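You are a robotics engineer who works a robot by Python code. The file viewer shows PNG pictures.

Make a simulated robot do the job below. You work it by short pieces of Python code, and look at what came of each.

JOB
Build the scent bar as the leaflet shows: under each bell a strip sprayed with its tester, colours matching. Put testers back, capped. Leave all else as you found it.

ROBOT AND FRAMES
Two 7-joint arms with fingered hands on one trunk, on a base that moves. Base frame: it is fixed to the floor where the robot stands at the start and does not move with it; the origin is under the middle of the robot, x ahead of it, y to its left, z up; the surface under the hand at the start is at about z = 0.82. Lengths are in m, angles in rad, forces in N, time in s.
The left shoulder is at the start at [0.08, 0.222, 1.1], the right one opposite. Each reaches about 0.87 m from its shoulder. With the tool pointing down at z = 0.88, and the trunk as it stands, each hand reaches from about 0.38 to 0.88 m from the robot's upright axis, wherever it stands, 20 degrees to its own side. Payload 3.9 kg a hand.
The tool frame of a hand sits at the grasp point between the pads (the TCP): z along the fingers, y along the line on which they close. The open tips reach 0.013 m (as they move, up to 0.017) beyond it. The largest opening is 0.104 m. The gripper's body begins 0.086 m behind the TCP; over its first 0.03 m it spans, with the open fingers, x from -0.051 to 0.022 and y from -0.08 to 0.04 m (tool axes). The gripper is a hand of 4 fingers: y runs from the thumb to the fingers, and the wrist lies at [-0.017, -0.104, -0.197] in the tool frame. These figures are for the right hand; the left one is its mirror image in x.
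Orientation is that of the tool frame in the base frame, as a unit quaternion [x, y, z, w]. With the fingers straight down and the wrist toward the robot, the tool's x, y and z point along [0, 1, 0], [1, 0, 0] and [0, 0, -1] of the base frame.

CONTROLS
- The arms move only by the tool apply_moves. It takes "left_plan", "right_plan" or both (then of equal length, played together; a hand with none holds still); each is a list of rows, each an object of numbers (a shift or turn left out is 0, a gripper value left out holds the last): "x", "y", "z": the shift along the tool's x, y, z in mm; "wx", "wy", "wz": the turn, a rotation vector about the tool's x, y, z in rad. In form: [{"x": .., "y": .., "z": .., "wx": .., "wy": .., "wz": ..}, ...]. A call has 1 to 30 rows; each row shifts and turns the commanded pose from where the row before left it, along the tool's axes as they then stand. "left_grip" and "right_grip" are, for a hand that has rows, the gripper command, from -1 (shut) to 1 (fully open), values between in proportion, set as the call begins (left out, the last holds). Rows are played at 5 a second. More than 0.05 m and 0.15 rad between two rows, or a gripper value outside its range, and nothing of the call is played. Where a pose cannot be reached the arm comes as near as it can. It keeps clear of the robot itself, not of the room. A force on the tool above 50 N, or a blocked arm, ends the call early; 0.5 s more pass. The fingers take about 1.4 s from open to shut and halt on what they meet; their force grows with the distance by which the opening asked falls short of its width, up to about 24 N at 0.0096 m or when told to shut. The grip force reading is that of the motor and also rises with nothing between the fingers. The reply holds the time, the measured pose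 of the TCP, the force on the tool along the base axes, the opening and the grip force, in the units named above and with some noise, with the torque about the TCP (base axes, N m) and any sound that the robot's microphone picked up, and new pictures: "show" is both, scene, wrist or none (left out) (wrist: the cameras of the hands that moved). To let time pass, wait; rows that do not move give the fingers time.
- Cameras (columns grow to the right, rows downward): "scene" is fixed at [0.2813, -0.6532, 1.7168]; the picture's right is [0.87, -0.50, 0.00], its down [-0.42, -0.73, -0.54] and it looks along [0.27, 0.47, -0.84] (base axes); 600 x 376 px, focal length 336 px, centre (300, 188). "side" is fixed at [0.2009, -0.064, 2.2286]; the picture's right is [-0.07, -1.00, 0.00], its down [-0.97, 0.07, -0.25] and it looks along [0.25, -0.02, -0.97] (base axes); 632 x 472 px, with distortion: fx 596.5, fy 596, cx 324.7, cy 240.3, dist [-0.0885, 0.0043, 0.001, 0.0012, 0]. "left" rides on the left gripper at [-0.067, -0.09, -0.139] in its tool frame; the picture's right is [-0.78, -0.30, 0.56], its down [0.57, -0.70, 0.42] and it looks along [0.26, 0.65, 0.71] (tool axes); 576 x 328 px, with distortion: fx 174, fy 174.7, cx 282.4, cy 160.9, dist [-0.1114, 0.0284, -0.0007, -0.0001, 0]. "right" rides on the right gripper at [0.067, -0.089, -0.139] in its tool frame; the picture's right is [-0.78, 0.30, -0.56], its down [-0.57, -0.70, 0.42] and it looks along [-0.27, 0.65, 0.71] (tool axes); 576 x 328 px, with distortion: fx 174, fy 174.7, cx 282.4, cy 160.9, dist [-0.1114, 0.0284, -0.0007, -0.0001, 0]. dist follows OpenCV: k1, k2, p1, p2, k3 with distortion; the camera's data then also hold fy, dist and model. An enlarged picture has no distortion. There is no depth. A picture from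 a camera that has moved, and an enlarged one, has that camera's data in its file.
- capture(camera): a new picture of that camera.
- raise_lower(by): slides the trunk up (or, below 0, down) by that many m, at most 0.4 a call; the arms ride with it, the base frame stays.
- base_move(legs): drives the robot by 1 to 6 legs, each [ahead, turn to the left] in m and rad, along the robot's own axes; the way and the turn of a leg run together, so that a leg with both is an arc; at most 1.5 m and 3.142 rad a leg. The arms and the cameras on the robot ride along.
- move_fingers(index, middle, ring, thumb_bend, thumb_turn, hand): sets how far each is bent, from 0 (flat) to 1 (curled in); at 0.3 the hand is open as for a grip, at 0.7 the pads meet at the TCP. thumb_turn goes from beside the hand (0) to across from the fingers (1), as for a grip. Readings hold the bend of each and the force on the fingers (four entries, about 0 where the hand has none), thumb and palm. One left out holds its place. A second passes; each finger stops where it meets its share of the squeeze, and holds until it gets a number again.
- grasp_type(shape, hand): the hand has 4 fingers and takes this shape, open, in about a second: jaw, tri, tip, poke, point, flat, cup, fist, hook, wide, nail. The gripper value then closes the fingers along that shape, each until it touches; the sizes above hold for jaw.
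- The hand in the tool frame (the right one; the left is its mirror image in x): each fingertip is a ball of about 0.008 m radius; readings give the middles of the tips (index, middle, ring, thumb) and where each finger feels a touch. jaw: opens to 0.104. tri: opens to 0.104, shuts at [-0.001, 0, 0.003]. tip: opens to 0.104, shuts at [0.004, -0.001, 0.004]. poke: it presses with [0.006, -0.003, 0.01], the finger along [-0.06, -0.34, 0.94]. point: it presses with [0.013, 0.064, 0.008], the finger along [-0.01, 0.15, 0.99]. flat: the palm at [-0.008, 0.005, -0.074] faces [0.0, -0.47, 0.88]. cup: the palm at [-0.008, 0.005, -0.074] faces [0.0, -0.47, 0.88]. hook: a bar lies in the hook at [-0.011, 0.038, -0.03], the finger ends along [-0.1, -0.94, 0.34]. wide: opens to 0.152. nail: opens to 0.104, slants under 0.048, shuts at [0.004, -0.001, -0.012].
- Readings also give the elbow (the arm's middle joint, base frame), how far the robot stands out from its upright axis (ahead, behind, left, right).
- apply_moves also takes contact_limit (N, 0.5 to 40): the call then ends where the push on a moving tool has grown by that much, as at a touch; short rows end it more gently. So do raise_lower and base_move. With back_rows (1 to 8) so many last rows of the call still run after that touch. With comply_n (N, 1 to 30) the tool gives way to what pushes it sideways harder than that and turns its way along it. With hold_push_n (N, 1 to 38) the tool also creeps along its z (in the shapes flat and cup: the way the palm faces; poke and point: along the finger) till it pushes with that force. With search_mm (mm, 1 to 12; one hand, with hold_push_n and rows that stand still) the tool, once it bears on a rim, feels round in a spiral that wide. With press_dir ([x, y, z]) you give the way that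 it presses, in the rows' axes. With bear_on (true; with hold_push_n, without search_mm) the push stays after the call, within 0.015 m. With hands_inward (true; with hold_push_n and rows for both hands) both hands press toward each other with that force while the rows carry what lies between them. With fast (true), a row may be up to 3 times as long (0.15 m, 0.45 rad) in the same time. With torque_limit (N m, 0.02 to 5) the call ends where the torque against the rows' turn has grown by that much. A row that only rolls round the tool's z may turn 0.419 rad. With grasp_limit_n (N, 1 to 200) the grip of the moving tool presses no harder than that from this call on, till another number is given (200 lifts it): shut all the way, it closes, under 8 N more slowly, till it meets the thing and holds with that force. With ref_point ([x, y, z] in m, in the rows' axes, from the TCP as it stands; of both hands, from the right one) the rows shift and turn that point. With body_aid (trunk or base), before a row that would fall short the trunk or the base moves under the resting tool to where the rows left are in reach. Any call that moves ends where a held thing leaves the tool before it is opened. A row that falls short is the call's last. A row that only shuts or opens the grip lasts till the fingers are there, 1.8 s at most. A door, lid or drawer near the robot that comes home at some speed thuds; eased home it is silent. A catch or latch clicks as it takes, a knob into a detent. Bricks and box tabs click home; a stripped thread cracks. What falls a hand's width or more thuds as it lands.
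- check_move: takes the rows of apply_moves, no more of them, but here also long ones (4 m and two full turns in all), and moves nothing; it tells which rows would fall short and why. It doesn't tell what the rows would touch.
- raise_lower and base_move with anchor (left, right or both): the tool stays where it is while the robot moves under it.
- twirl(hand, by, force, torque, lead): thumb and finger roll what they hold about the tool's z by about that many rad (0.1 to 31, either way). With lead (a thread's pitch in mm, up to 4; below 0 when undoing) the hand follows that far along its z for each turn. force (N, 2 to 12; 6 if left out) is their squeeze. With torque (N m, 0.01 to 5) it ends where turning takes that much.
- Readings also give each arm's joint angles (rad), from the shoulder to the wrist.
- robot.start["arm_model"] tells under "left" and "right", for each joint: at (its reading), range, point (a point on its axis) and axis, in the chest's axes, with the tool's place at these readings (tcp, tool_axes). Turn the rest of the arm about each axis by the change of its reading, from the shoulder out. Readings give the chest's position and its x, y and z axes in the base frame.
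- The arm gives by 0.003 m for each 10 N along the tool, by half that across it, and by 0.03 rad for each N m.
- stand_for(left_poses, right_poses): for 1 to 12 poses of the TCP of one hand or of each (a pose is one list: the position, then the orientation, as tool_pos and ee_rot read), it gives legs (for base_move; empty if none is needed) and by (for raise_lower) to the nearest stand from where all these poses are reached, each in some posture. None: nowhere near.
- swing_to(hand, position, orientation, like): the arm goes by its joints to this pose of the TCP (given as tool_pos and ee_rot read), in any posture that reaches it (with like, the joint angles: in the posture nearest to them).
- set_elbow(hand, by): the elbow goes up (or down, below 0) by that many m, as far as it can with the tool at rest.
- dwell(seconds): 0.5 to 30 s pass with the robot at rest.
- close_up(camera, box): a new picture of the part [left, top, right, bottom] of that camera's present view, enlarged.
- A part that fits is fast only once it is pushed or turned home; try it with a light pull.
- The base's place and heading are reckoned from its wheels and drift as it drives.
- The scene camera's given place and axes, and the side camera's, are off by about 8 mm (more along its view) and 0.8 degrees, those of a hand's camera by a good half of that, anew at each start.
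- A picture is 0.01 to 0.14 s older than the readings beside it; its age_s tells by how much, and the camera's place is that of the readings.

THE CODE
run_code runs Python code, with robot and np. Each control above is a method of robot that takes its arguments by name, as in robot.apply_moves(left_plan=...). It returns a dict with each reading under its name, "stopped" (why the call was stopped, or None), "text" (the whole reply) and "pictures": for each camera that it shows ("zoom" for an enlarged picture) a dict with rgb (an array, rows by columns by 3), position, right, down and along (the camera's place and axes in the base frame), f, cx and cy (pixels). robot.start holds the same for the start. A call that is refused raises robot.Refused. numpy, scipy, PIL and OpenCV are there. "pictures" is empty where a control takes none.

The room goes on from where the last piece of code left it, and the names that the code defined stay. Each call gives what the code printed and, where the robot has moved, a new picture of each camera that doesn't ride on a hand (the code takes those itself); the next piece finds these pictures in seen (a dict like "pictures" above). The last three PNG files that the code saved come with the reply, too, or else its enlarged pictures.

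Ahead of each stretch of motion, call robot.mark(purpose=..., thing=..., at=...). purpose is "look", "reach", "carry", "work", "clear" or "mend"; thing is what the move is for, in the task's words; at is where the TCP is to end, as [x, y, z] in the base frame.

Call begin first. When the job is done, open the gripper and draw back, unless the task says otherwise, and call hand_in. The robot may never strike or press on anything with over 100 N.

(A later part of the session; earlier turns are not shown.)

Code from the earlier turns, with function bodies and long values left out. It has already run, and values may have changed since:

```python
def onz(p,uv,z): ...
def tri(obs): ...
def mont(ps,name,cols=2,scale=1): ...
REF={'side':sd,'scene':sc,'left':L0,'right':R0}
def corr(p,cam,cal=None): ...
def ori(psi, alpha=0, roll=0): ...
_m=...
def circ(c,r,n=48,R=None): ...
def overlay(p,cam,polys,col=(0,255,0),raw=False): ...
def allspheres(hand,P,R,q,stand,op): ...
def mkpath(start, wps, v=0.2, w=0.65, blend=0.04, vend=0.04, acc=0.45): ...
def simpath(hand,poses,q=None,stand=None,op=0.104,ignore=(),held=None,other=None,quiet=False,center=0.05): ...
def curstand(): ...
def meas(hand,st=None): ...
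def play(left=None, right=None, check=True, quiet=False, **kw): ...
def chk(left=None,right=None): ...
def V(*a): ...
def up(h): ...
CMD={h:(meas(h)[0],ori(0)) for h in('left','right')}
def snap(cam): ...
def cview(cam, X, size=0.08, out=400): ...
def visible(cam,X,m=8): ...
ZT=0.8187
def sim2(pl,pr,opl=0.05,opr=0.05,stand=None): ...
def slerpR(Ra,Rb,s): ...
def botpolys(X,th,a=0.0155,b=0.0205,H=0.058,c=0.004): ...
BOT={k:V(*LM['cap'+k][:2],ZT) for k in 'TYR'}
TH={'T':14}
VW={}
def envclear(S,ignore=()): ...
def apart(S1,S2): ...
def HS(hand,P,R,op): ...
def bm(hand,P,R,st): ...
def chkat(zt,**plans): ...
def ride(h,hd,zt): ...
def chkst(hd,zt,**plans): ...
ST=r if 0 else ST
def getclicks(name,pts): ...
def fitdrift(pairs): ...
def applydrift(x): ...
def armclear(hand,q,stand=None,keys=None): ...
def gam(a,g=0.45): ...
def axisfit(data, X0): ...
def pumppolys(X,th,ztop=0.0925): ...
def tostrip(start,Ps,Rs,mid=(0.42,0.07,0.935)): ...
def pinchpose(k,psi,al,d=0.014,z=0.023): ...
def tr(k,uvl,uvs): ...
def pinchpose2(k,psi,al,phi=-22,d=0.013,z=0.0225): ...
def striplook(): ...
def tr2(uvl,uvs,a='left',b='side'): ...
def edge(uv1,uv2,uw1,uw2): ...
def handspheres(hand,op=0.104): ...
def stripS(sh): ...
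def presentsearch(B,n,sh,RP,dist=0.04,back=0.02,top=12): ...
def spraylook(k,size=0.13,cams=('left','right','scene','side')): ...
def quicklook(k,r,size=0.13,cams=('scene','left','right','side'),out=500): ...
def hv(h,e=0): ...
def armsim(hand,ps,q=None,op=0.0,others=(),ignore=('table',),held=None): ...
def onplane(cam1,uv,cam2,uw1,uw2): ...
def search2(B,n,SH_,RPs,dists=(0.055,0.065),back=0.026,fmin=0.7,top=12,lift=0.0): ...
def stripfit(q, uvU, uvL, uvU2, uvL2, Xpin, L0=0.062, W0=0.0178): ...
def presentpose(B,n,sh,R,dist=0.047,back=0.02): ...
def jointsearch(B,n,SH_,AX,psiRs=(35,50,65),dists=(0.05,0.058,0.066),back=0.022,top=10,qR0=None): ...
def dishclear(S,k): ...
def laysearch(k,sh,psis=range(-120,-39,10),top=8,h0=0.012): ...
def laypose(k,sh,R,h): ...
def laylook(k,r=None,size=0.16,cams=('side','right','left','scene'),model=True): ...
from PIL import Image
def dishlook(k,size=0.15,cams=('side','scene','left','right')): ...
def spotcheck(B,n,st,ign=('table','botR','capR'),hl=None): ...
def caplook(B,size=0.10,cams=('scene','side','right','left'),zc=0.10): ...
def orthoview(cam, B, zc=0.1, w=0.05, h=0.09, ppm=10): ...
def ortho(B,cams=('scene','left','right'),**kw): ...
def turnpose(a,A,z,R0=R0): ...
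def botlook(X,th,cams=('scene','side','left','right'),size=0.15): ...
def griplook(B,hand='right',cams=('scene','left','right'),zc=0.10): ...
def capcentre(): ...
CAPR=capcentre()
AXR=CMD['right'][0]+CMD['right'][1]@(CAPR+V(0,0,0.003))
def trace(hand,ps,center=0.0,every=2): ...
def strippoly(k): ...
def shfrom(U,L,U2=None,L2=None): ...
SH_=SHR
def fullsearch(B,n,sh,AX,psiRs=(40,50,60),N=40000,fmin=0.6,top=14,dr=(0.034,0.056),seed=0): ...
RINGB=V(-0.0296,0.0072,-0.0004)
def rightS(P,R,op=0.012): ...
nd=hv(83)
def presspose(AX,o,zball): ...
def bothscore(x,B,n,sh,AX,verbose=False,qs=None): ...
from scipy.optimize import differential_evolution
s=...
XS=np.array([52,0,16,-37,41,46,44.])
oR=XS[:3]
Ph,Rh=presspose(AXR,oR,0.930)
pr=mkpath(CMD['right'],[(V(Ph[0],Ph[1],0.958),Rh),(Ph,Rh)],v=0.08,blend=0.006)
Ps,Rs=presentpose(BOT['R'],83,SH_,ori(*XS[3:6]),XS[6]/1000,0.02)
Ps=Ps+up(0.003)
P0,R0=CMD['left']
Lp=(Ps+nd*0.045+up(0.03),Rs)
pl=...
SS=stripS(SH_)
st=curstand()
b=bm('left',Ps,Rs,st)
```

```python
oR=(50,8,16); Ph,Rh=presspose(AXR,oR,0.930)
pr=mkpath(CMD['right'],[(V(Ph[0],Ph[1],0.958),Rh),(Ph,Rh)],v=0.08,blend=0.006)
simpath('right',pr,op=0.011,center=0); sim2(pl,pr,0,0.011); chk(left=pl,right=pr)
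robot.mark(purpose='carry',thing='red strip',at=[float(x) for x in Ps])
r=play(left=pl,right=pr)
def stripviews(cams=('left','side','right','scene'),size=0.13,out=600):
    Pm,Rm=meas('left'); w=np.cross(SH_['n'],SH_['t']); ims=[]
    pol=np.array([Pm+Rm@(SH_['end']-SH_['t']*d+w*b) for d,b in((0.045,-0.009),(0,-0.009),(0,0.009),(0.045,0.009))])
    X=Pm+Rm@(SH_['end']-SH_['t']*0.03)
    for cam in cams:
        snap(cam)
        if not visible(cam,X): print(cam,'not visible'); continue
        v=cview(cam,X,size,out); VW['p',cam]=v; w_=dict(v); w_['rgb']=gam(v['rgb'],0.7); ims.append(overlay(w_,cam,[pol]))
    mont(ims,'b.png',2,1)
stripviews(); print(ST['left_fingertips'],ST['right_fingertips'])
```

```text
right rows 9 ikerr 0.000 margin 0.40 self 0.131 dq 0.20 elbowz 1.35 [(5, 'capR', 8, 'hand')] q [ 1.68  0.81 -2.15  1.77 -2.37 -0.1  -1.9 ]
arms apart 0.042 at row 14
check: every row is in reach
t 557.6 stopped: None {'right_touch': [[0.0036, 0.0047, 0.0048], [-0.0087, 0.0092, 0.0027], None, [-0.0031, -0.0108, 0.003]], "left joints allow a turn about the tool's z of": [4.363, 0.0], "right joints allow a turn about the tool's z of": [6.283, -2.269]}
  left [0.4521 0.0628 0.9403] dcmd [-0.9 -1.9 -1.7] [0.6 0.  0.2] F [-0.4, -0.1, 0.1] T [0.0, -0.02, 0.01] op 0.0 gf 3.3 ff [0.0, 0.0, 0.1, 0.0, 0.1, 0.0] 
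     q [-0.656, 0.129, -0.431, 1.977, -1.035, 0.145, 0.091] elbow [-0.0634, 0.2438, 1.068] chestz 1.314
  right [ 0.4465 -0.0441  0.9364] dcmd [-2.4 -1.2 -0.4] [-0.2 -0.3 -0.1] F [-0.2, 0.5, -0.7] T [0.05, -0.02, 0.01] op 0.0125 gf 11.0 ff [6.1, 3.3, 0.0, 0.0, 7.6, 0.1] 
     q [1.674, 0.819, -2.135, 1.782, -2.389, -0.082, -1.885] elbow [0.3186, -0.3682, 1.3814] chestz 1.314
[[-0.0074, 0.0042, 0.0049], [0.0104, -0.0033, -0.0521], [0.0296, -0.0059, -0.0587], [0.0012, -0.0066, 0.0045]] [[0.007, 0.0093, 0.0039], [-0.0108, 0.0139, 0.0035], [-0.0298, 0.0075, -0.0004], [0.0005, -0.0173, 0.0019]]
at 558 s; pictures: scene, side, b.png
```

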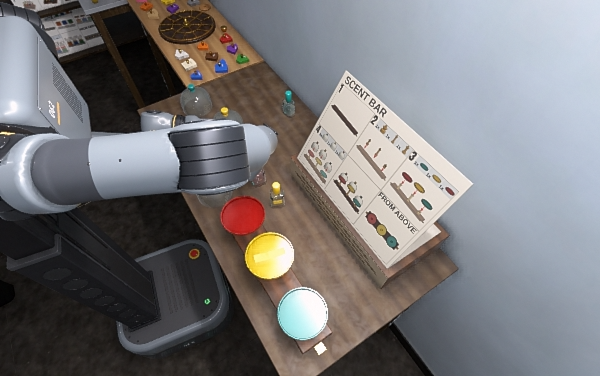

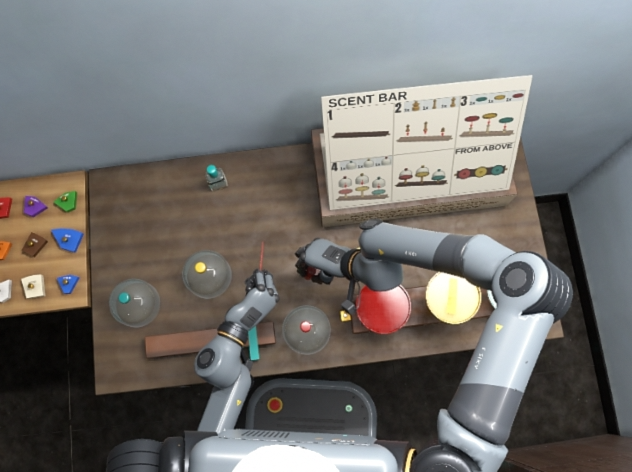

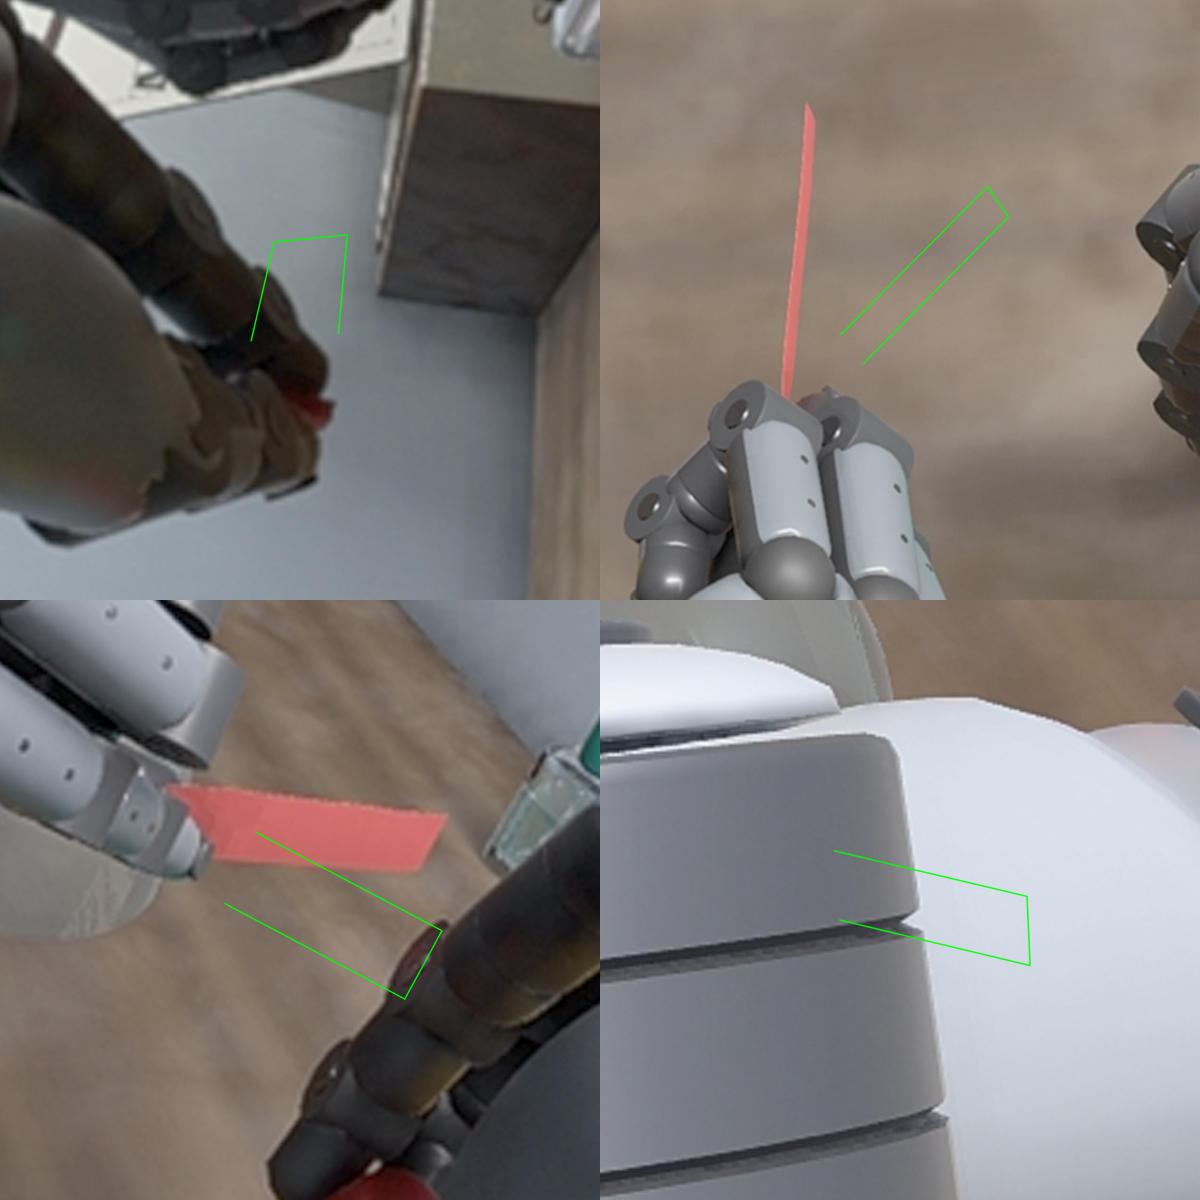

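```python
qR=corr(VW['p','right'],'right'); qS=corr(VW['p','side'],'side')
U=tri([(qR,(448,215)),(qS,(207,103))]); L=tri([(qR,(417,271)),(qS,(215,123))]); print(U,L)
SH_,PINCH=shfrom(U[0],L[0])
Pm,Rm=meas('left'); print('world t',Rm@SH_['t'],'n',Rm@SH_['n'])
for c in ('left','right'): snap(c)
Image.fromarray(np.hstack([orthoview(c,BOT['R'],zc=0.10,w=0.06,h=0.07,ppm=10) for c in ('left','right')])).save('a.png')
Pm,Rm=meas('right'); print('ring ball',Pm+Rm@np.array(ST['right_fingertips'][2]))
stripviews(cams=('side','right'))
```

```text
(array([0.52  , 0.0547, 0.9474]), [np.float64(0.0014795865648495334), np.float64(0.0014795865648496718)]) (array([0.5199, 0.0548, 0.9298]), [np.float64(0.0014499412288338867), np.float64(0.0014499412288340374)])
pin [-0.0031 -0.0012  0.0047] end [0.0226 0.0278 0.0582] len 0.0660 width 0.0176 t [0.3892 0.439  0.8098] n [-0.5952  0.7908 -0.1427]
world t [ 0.9919 -0.1151  0.0542] n [-0.1151 -0.9933 -0.0037]
left right = [-0.61 -0.79]
right right = [ 0.42 -0.91]
ring ball [ 0.4735 -0.0572  0.9297]
at 558 s; pictures: a.png, b.png
```

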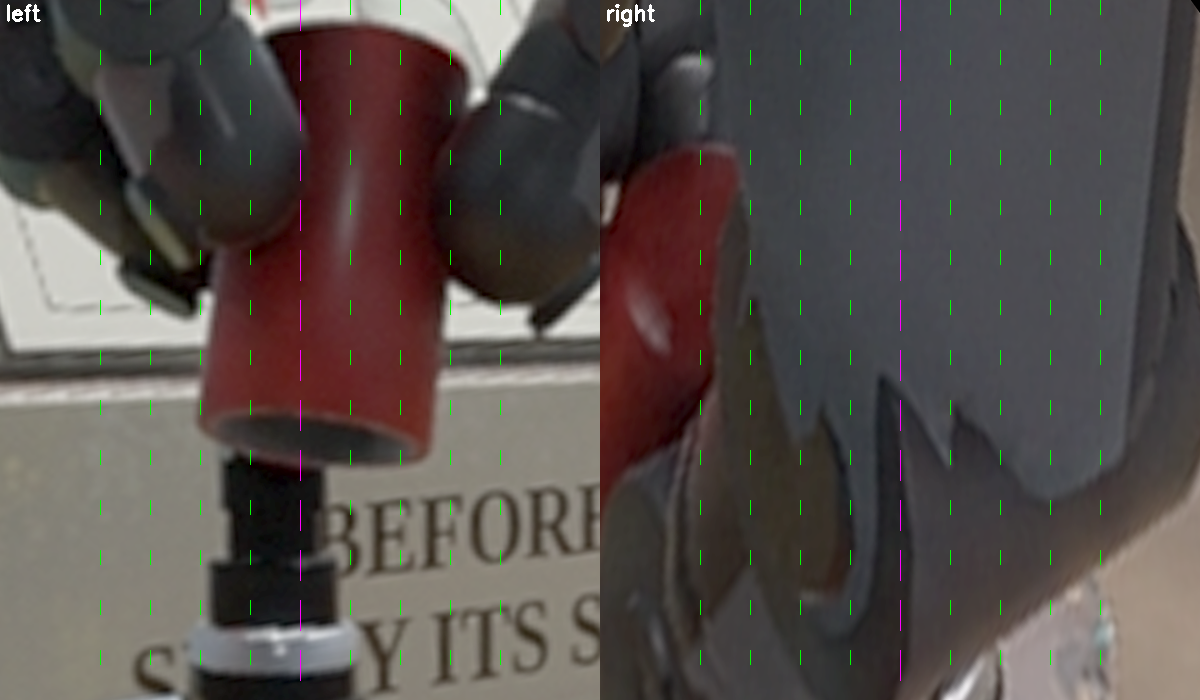

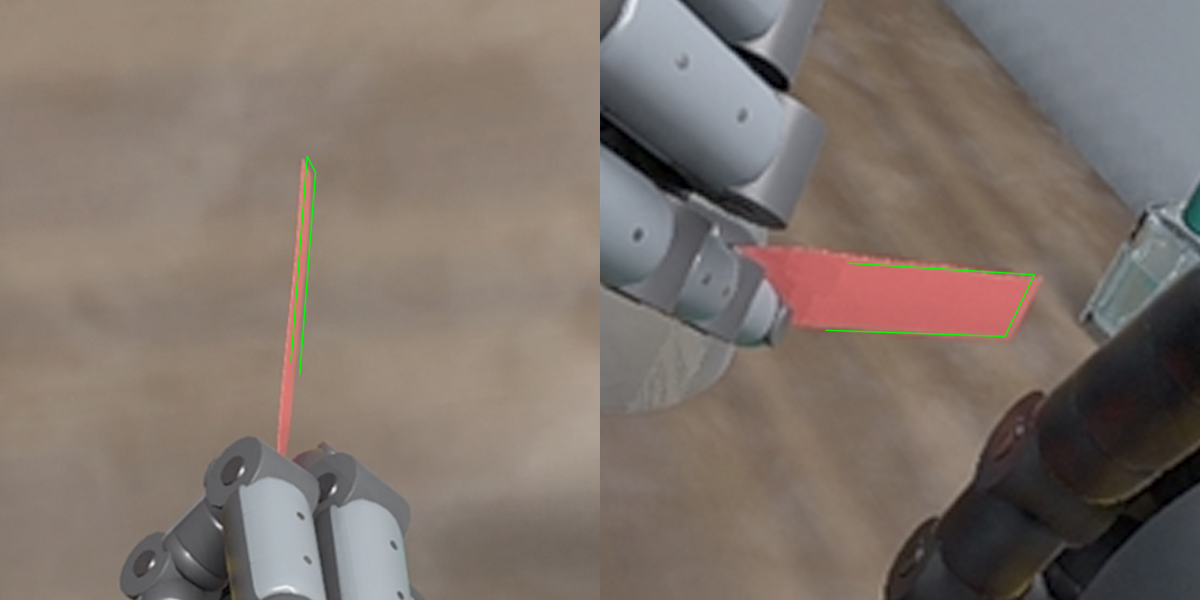

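```python
def orthopt(cam,B,X,zc=0.10):
    q=corr(REF[cam],cam); d=V(B[0],B[1],0)-V(*q['position'][:2],0); d/=np.linalg.norm(d); e=V(d[1],-d[0],0); C0=V(B[0],B[1],ZT+zc)
    r_=X-q['position']; t=((C0-q['position'])@d)/(r_@d); Y=q['position']+t*r_
    return np.round([(Y-C0)@e*1000,(Y-C0)[2]*1000,t],2)
Pm,Rm=meas('right'); T=Pm+np.array(ST['right_fingertips'])@Rm.T
for nm,X in zip(('index','middle','ring','thumb'),T): o=orthopt('left',BOT['R'],X); print(nm,o,(300+o[0]*10,350-o[1]*10))
for z in (-0.009,0.027): o=orthopt('left',BOT['R'],Pm+Rm@(capcentre()+V(0,0,z))); print('cap',o,(300+o[0]*10,350-o[1]*10))
ims=[]
for cam in ('right','scene','side'):
    snap(cam); v=cview(cam,V(AXR[0],AXR[1],ZT+0.055),0.13,650); VW['p',cam]=v; w_=dict(v); w_['rgb']=gam(v['rgb'],0.65); ims.append(overlay(w_,cam,botpolys(V(AXR[0],AXR[1],ZT),83)[:2]+pumppolys(AXR,83,0.095)+list(T)))
mont(ims,'b.png',3,1)
```

```text
index [-3.66 18.66  1.16] (np.float64(263.4), np.float64(163.4))
middle [-7.33 13.75  1.08] (np.float64(226.7), np.float64(212.5))
ring [ 0.96 11.03  1.  ] (np.float64(309.6), np.float64(239.7))
thumb [27.01 14.53  1.14] (np.float64(570.1), np.float64(204.70000000000002))
cap [11.26 26.13  1.09] (np.float64(412.6), np.float64(88.69999999999999))
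cap [  5.49 -12.11   1.14] (np.float64(354.9), np.float64(471.1))
at 558 s; pictures: b.png
```

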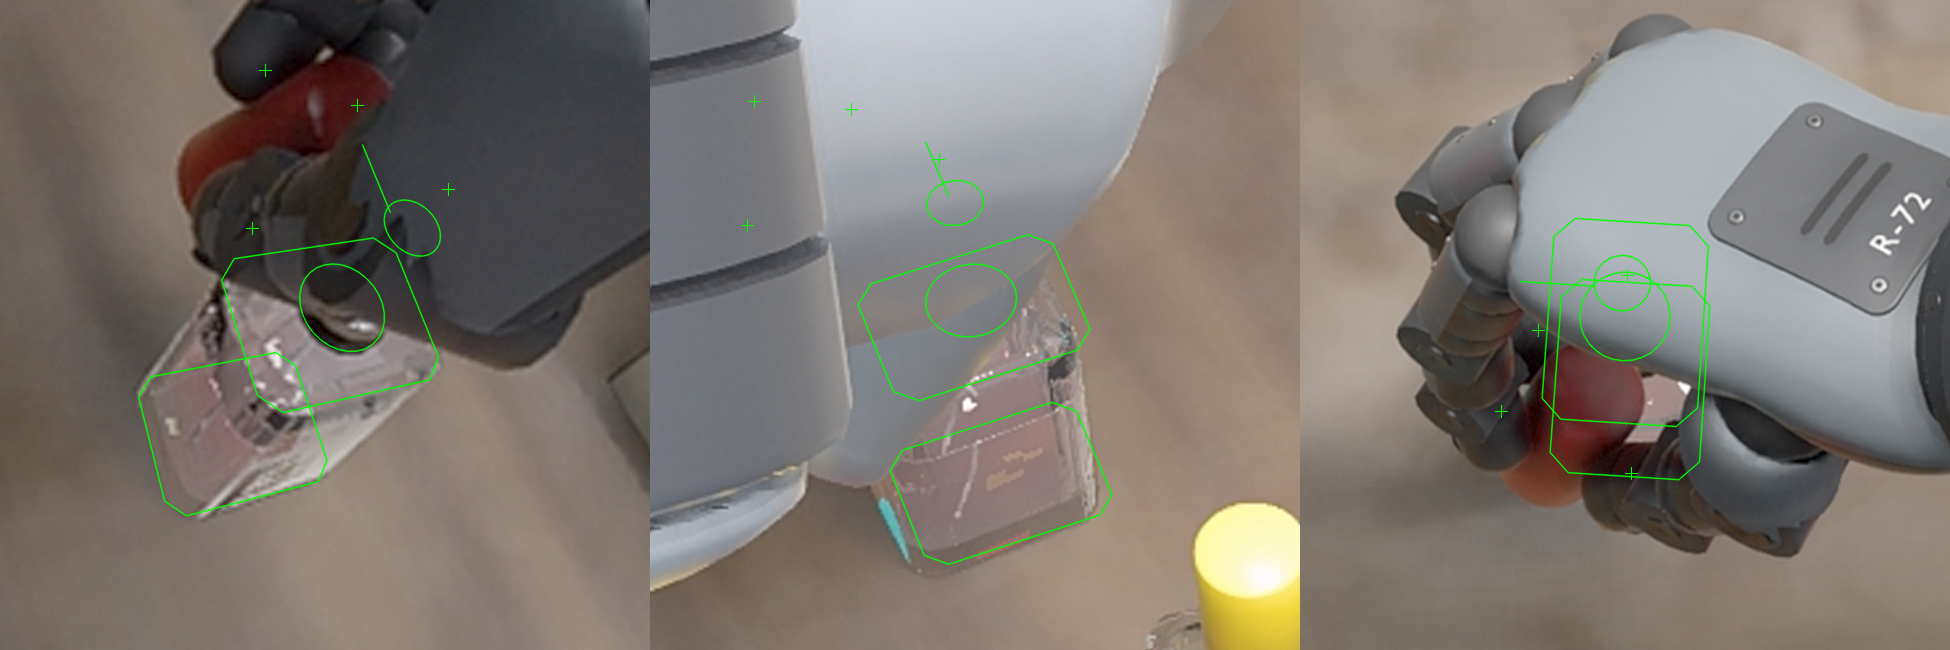

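```python
oR=(50,8,16)
BOT['R']=V(0.4735,-0.056,ZT)
s=differential_evolution(lambda x:-bothscore(np.r_[oR,x],BOT['R'],83,SH_,AXR)+0.00004*np.abs(x[:3]-V(-37,41,46)).sum(),[(-75,-25),(25,55),(20,55),(34,48)],seed=1,maxiter=20,popsize=10,polish=False)
bothscore(np.r_[oR,s.x],BOT['R'],83,SH_,AXR,True)
for x in ((-37,41,46,40),(-45,41,46,40),(-52,41,42,38),(-58,41,38,38)): bothscore(np.r_[oR,x],BOT['R'],83,SH_,AXR,True)
```

```text
[ 50.   8.  16. -49.  50.  45.  35.] f 0.95 hands 0.015 strip 0.009 env 0.021 rail stripenv 0.019 jet 0.005 capz 0.011 capr 0.012 blk 0.038 eR 0.053
[ 50   8  16 -37  41  46  40] f 1.00 hands 0.007 strip 0.006 env 0.014 bellR stripenv 0.021 jet 0.005 capz 0.011 capr 0.012 blk 0.037 eR 0.053
[ 50   8  16 -45  41  46  40] f 0.99 hands 0.011 strip 0.009 env 0.025 bellR stripenv 0.021 jet 0.005 capz 0.011 capr 0.012 blk 0.038 eR 0.053
[ 50   8  16 -52  41  42  38] f 0.97 hands 0.012 strip 0.010 env 0.034 bellR stripenv 0.019 jet 0.005 capz 0.011 capr 0.012 blk 0.038 eR 0.053
[ 50   8  16 -58  41  38  38] f 0.93 hands 0.014 strip 0.012 env 0.041 bellR stripenv 0.018 jet 0.005 capz 0.011 capr 0.012 blk 0.046 eR 0.053
at 558 s; pictures: none, as the robot has not moved
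```

```python
Ps,Rs=presentpose(BOT['R'],83,SH_,ori(-50,41,44),0.039,0.021); Ps=Ps+up(0.004)+V(0.001,0.001,0)
pl=mkpath(CMD['left'],[(Ps+nd*0.02+up(0.004),Rs),(Ps,Rs)],v=0.08,blend=0.01)
Ph2=Ph+V(0.0026,-0.0015,-0.002)
pr=[(Ph2,Rh)]
simpath('left',pl,op=0.0,center=0,held=stripS(SH_)); sim2(pl,pr,0,0.011); chk(left=pl,right=pr)
robot.mark(purpose='carry',thing='red strip',at=[float(x) for x in Ps])
r=play(left=pl,right=pr)
def jetlook(k,cams=('side','right','left'),size=0.13,out=640):
    n=TH[k]; nd=hv(n); N0=BOT[k]+up(0.0905); Pm,Rm=meas('left'); w=np.cross(SH_['n'],SH_['t']); ims=[]
    pol=np.array([Pm+Rm@(SH_['end']-SH_['t']*d+w*b) for d,b in((0.045,-0.009),(0,-0.009),(0,0.009),(0.045,0.009))])
    for cam in cams:
        snap(cam); v=cview(cam,N0+nd*0.028,size,out); VW['p',cam]=v; w_=dict(v); w_['rgb']=gam(v['rgb'],0.65)
        ims.append(overlay(w_,cam,[pol,np.array([N0+nd*0.0055,N0+nd*0.039]),N0+nd*0.039,circ(BOT[k]+up(0.095),0.0055,20)]))
    mont(ims,'b.png',len(cams),1)
jetlook('R')
Pm,Rm=meas('right'); print('ring ball',Pm+Rm@np.array(ST['right_fingertips'][2]),ST['left_fingertips'])
```

```text
left rows 5 ikerr 0.000 margin 0.52 self 0.009 dq 0.05 elbowz 1.06 [(22, 'botR', 4, 'held'), (27, 'capR', 4, 'held'), (33, 'bellR', 4, 'hand'), (33, 'knobR', 4, 'hand')] q [-0.54  0.23 -0.52  1.86 -1.01  0.23  0.15]
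arms apart 0.019 at row 4
check: every row is in reach
t 559.4 stopped: None {'right_touch': [[0.0045, 0.005, 0.0039], [-0.0093, 0.0095, 0.0033], None, [-0.0016, -0.0107, 0.0026]], "left joints allow a turn about the tool's z of": [3.491, -0.175], "right joints allow a turn about the tool's z of": [6.283, -2.094]}
  left [ 0.4352 -0.0009  0.9112] dcmd [ 0.3 -0.9 -1.6] [0.4 0.1 0.1] F [0.4, 0.1, 0.1] T [0.01, 0.0, -0.02] op 0.0 gf 2.9 ff [0.0, 0.1, 0.1, 0.1, 0.0, 0.0] 
     q [-0.534, 0.232, -0.529, 1.855, -1.005, 0.223, 0.14] elbow [-0.0379, 0.2734, 1.056] chestz 1.3131
  right [ 0.4497 -0.0431  0.9354] dcmd [-1.8  1.3  0.6] [-0.2 -0.1 -0. ] F [0.2, 0.6, -0.3] T [0.02, 0.0, 0.01] op 0.0125 gf 10.7 ff [6.1, 3.2, 0.1, 0.1, 7.6, 0.1] 
     q [1.674, 0.81, -2.142, 1.766, -2.393, -0.093, -1.88] elbow [0.3191, -0.3661, 1.3814] chestz 1.3131
ring ball [ 0.4767 -0.0562  0.9287] [[-0.0074, 0.0042, 0.0049], [0.0104, -0.0033, -0.0521], [0.0296, -0.0059, -0.0587], [0.0012, -0.0066, 0.0045]]
at 559 s; pictures: scene, side, b.png
```

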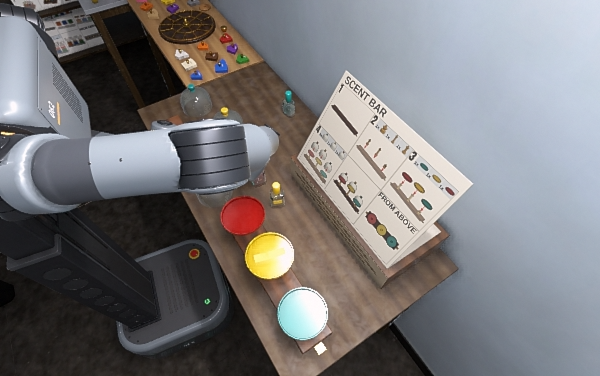

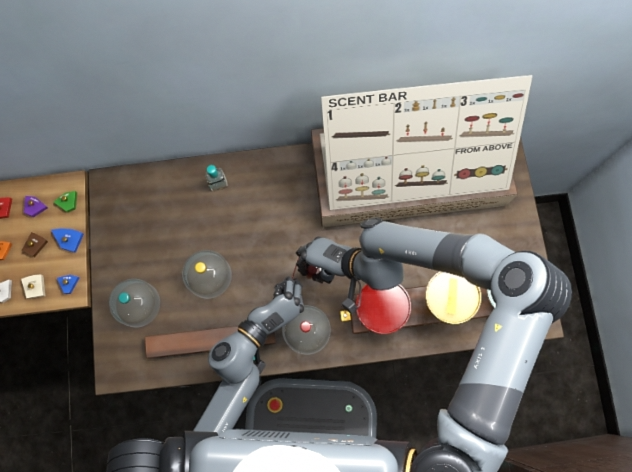

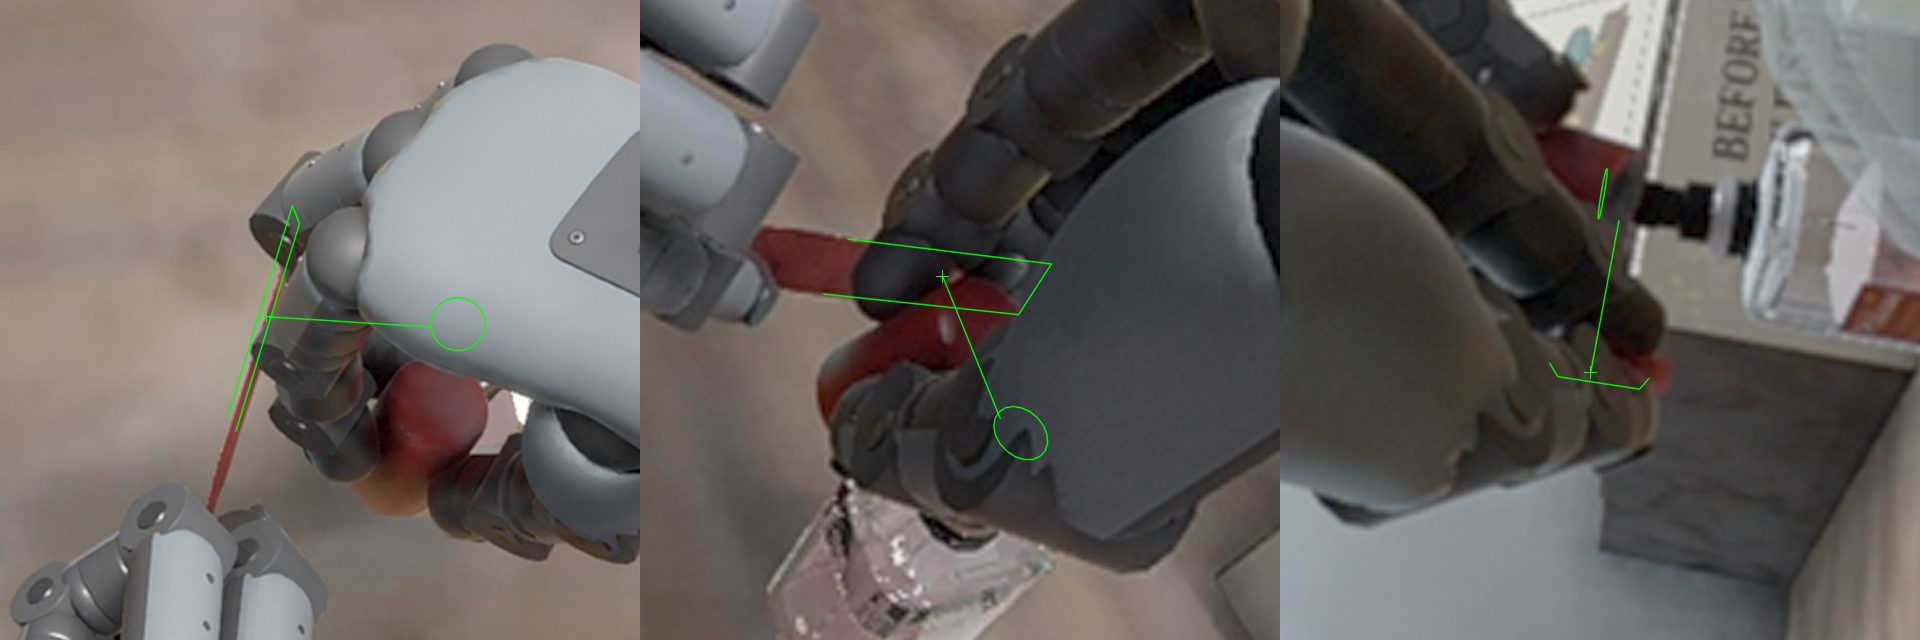

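```python
Tn=Pm+np.array(ST['right_fingertips'])@Rm.T
qS=corr(VW['p','side'],'side')
print('before (reading)',T[0],T[3]); print('now (reading)',Tn[0],Tn[3])
print('now seen',onz(qS,(335,437),Tn[0][2]),onz(qS,(468,497),Tn[3][2]))
v=cview('side',V(AXR[0],AXR[1],ZT+0.055),0.13,650); w_=dict(v); w_['rgb']=gam(v['rgb'],0.65); mont([overlay(w_,'side',botpolys(V(AXR[0],AXR[1],ZT),83)[:2]+pumppolys(AXR,83,0.095)+list(T))],'a.png',1,1)
```

```text
before (reading) [ 0.4471 -0.0319  0.9358] [ 0.4344 -0.0559  0.9324]
now (reading) [ 0.4503 -0.0309  0.9348] [ 0.4376 -0.055   0.9314]
now seen [ 0.4474 -0.0306  0.9348] [ 0.4344 -0.0563  0.9314]
at 559 s; pictures: a.png
```

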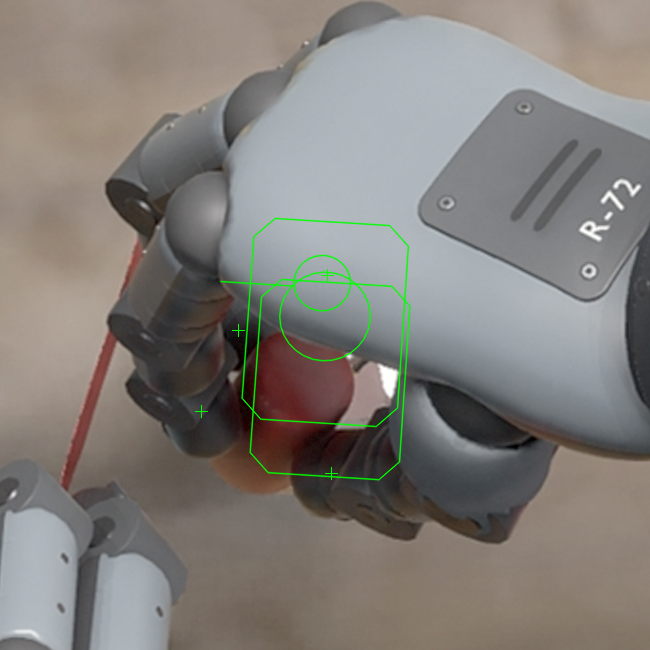

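```python
robot.mark(purpose='work',thing='red tester pump',at=[float(x) for x in Ph2-up(0.016)])
r=play(right=[(Ph2-up(z),Rh) for z in (0.008,0.016,0.023)])
print(ST['right_fingertips'],[l for l in r['text'].split('\n') if 'heard' in l])
jetlook('R')
```

```text
t 560.5 stopped: None {'right_touch': [[0.0039, 0.0047, 0.0043], [-0.0103, 0.009, 0.004], [-0.034, -0.002, 0.0037], [-0.0034, -0.0087, 0.0026]], "right joints allow a turn about the tool's z of": [6.283, -2.094], 'heard': 'click'}
  right [ 0.4539 -0.042   0.923 ] dcmd [ 2.4  2.4 11.2] [-0.4 -1.5  0.4] F [1.3, 2.0, 22.5] T [-0.45, -0.56, 0.1] op 0.0127 gf 11.2 ff [5.7, 4.4, 22.7, 0.0, 8.8, 0.1] 
     q [1.614, 0.801, -2.103, 1.733, -2.41, -0.077, -1.918] elbow [0.319, -0.3662, 1.3641] chestz 1.3149
[[0.007, 0.0093, 0.0039], [-0.0108, 0.0154, 0.0041], [-0.0297, 0.0028, -0.0039], [-0.0008, -0.0163, 0.0019]] ['heard: click']
at 560 s; pictures: scene, side, b.png
```

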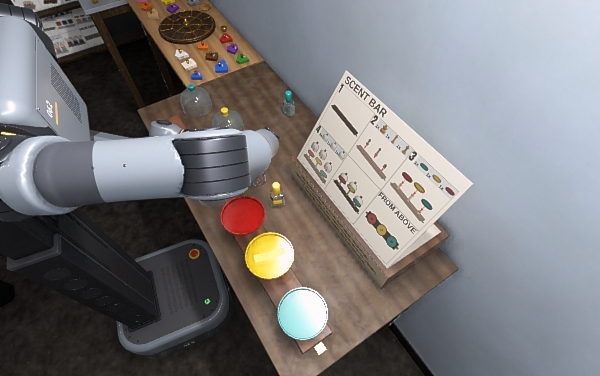

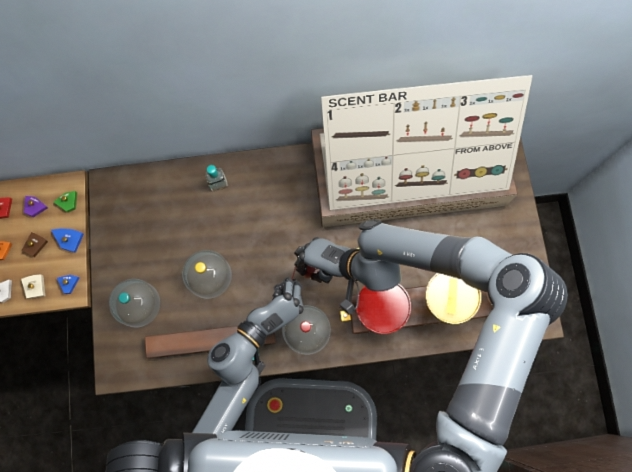

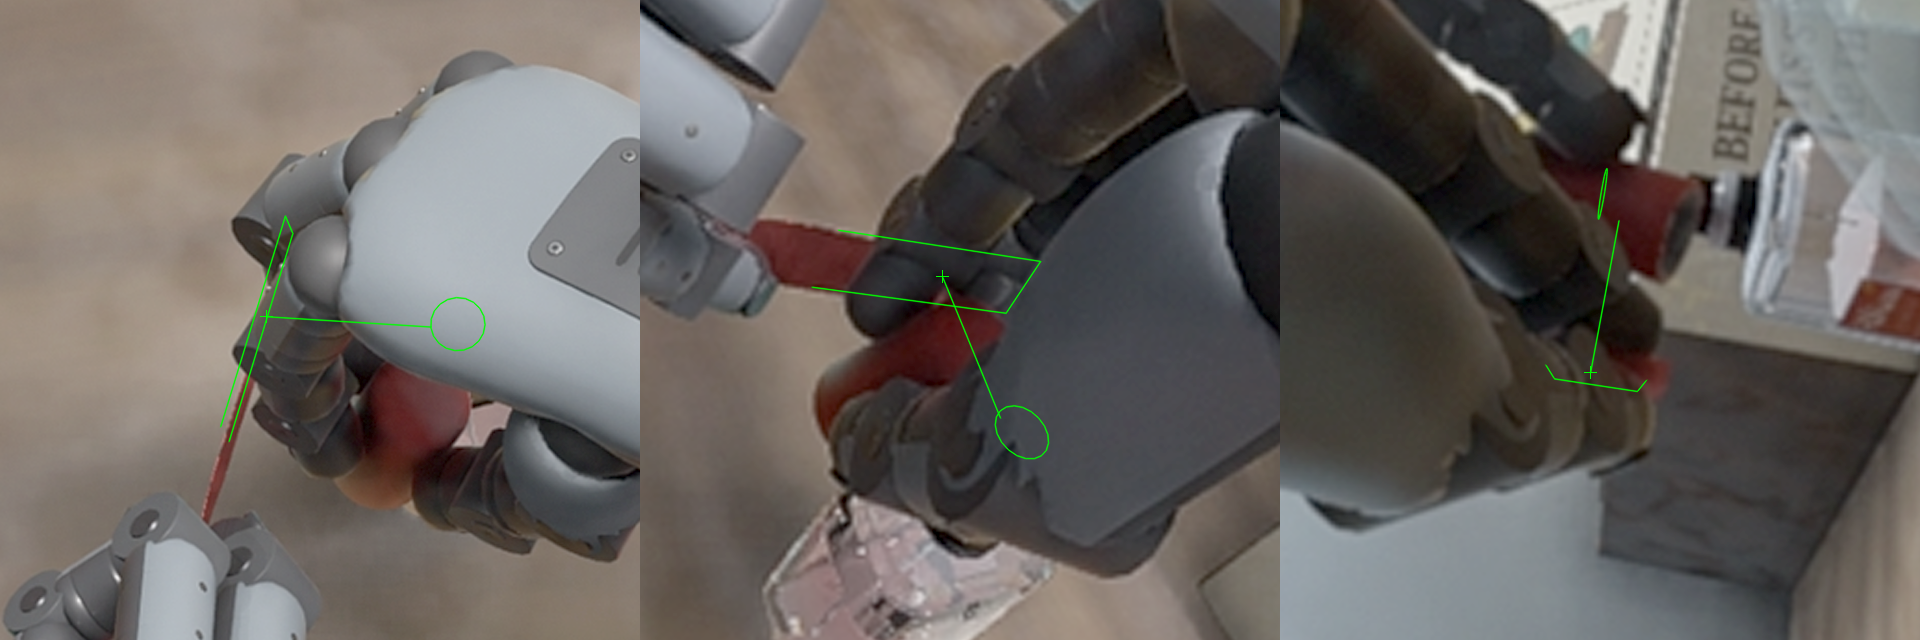

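```python
r=play(right=[(Ph2-up(z),Rh) for z in (0.016,0.009,0.003)])
print(ST['right_fingertips'],[l for l in r['text'].split('\n') if 'heard' in l])
jetlook('R')
Pm,Rm=meas('right'); print('ring ball',Pm+Rm@np.array(ST['right_fingertips'][2]))
ims=[]
for cam in ('right','scene'):
    snap(cam); v=cview(cam,V(AXR[0],AXR[1],ZT+0.055),0.13,650); w_=dict(v); w_['rgb']=gam(v['rgb'],0.65); ims.append(overlay(w_,cam,botpolys(V(AXR[0],AXR[1],ZT),83)[:2]+pumppolys(AXR,83,0.095)))
mont(ims,'a.png',2,1)
```

```text
t 561.4 stopped: None {'right_touch': [[0.0042, 0.0045, 0.0045], [-0.0097, 0.0089, 0.0042], None, [-0.0028, -0.0103, 0.0026]], "right joints allow a turn about the tool's z of": [6.283, -2.094]}
  right [ 0.4505 -0.0451  0.9316] dcmd [-1.  -0.7 -0.2] [-0.2 -0.3 -0.1] F [-0.6, 0.0, 0.6] T [0.01, -0.01, -0.02] op 0.0127 gf 11.8 ff [5.8, 4.4, 0.1, 0.1, 8.8, 0.1] 
     q [1.665, 0.808, -2.138, 1.759, -2.396, -0.094, -1.883] elbow [0.3185, -0.3624, 1.379] chestz 1.3127
[[0.007, 0.0093, 0.0039], [-0.0108, 0.0154, 0.0041], [-0.0291, 0.0058, 0.0003], [-0.0008, -0.0163, 0.0019]] []
ring ball [ 0.4758 -0.0588  0.9242]
at 561 s; pictures: scene, side, b.png, a.png
```

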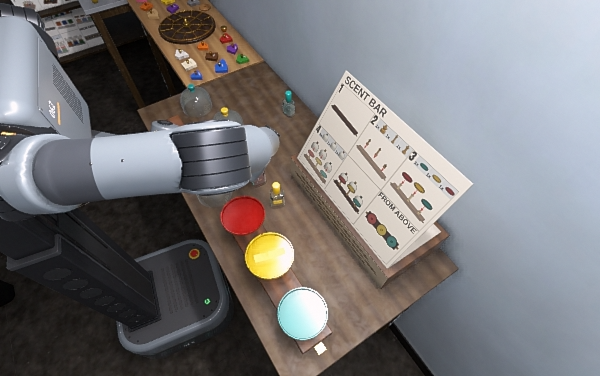

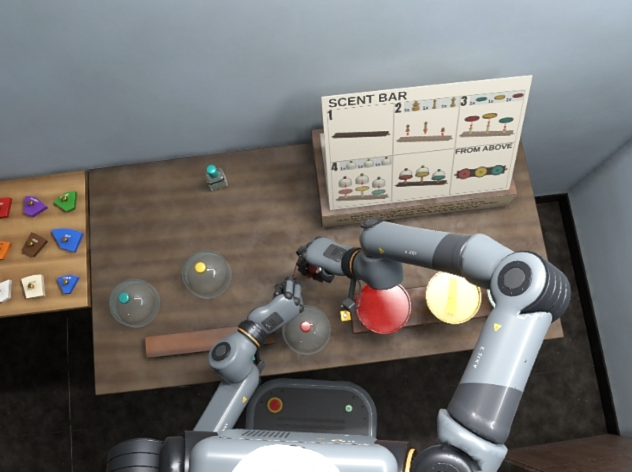

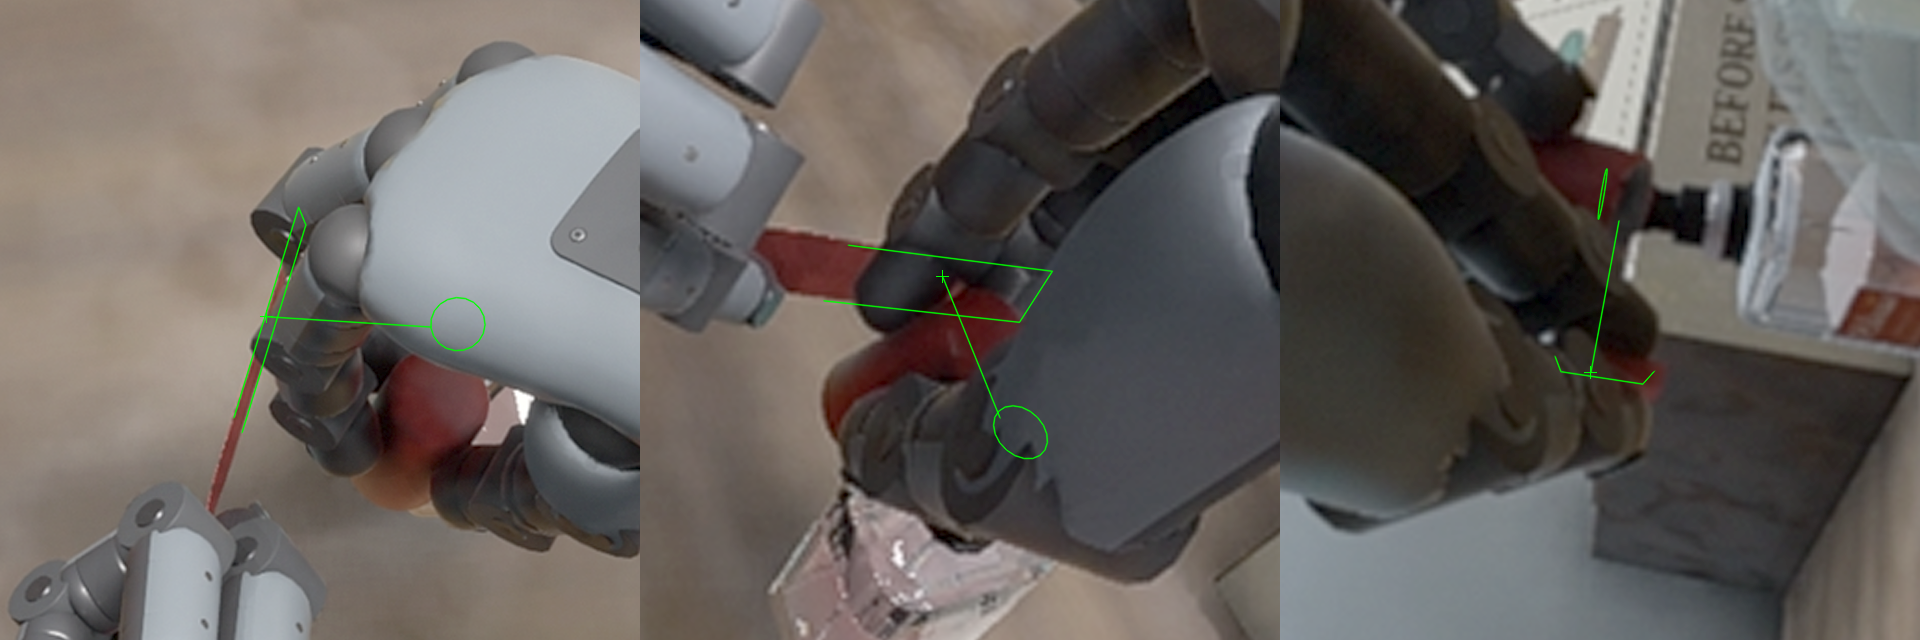

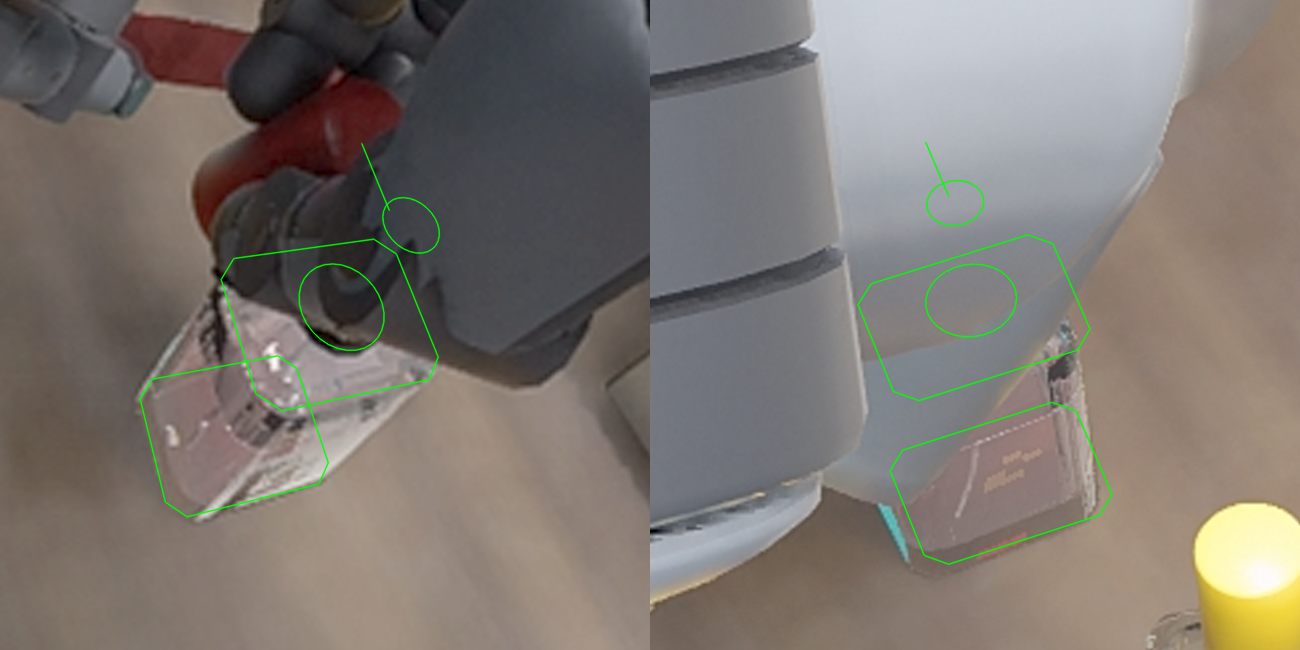

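```python
Ph3=Ph2+hv(50)*0.0012
r=play(right=[(Ph3-up(z),Rh) for z in (0.010,0.017,0.022,0.022,0.015,0.008,0.002)])
print(ST['right_fingertips'],[l for l in r['text'].split('\n') if 'heard' in l])
jetlook('R')
```

```text
t 563.3 stopped: None {'right_touch': [[0.0038, 0.0051, 0.0022], [-0.0104, 0.009, 0.0041], None, [-0.0033, -0.01, 0.0023]], "right joints allow a turn about the tool's z of": [6.283, -2.094], 'heard': 'click'}
  right [ 0.452  -0.0442  0.9342] dcmd [-0.3 -0.7  1.4] [-0.2 -0.2  0.1] F [-0.2, -0.7, 0.2] T [0.0, 0.05, -0.02] op 0.0129 gf 10.6 ff [5.7, 4.4, 0.0, 0.0, 8.8, 0.0] 
     q [1.674, 0.808, -2.143, 1.761, -2.395, -0.098, -1.878] elbow [0.3193, -0.3631, 1.3814] chestz 1.3128
[[0.007, 0.0093, 0.0039], [-0.0108, 0.0154, 0.0041], [-0.0291, 0.0058, 0.0003], [-0.0008, -0.0163, 0.0019]] ['heard: click']
at 563 s; pictures: scene, side, b.png
```

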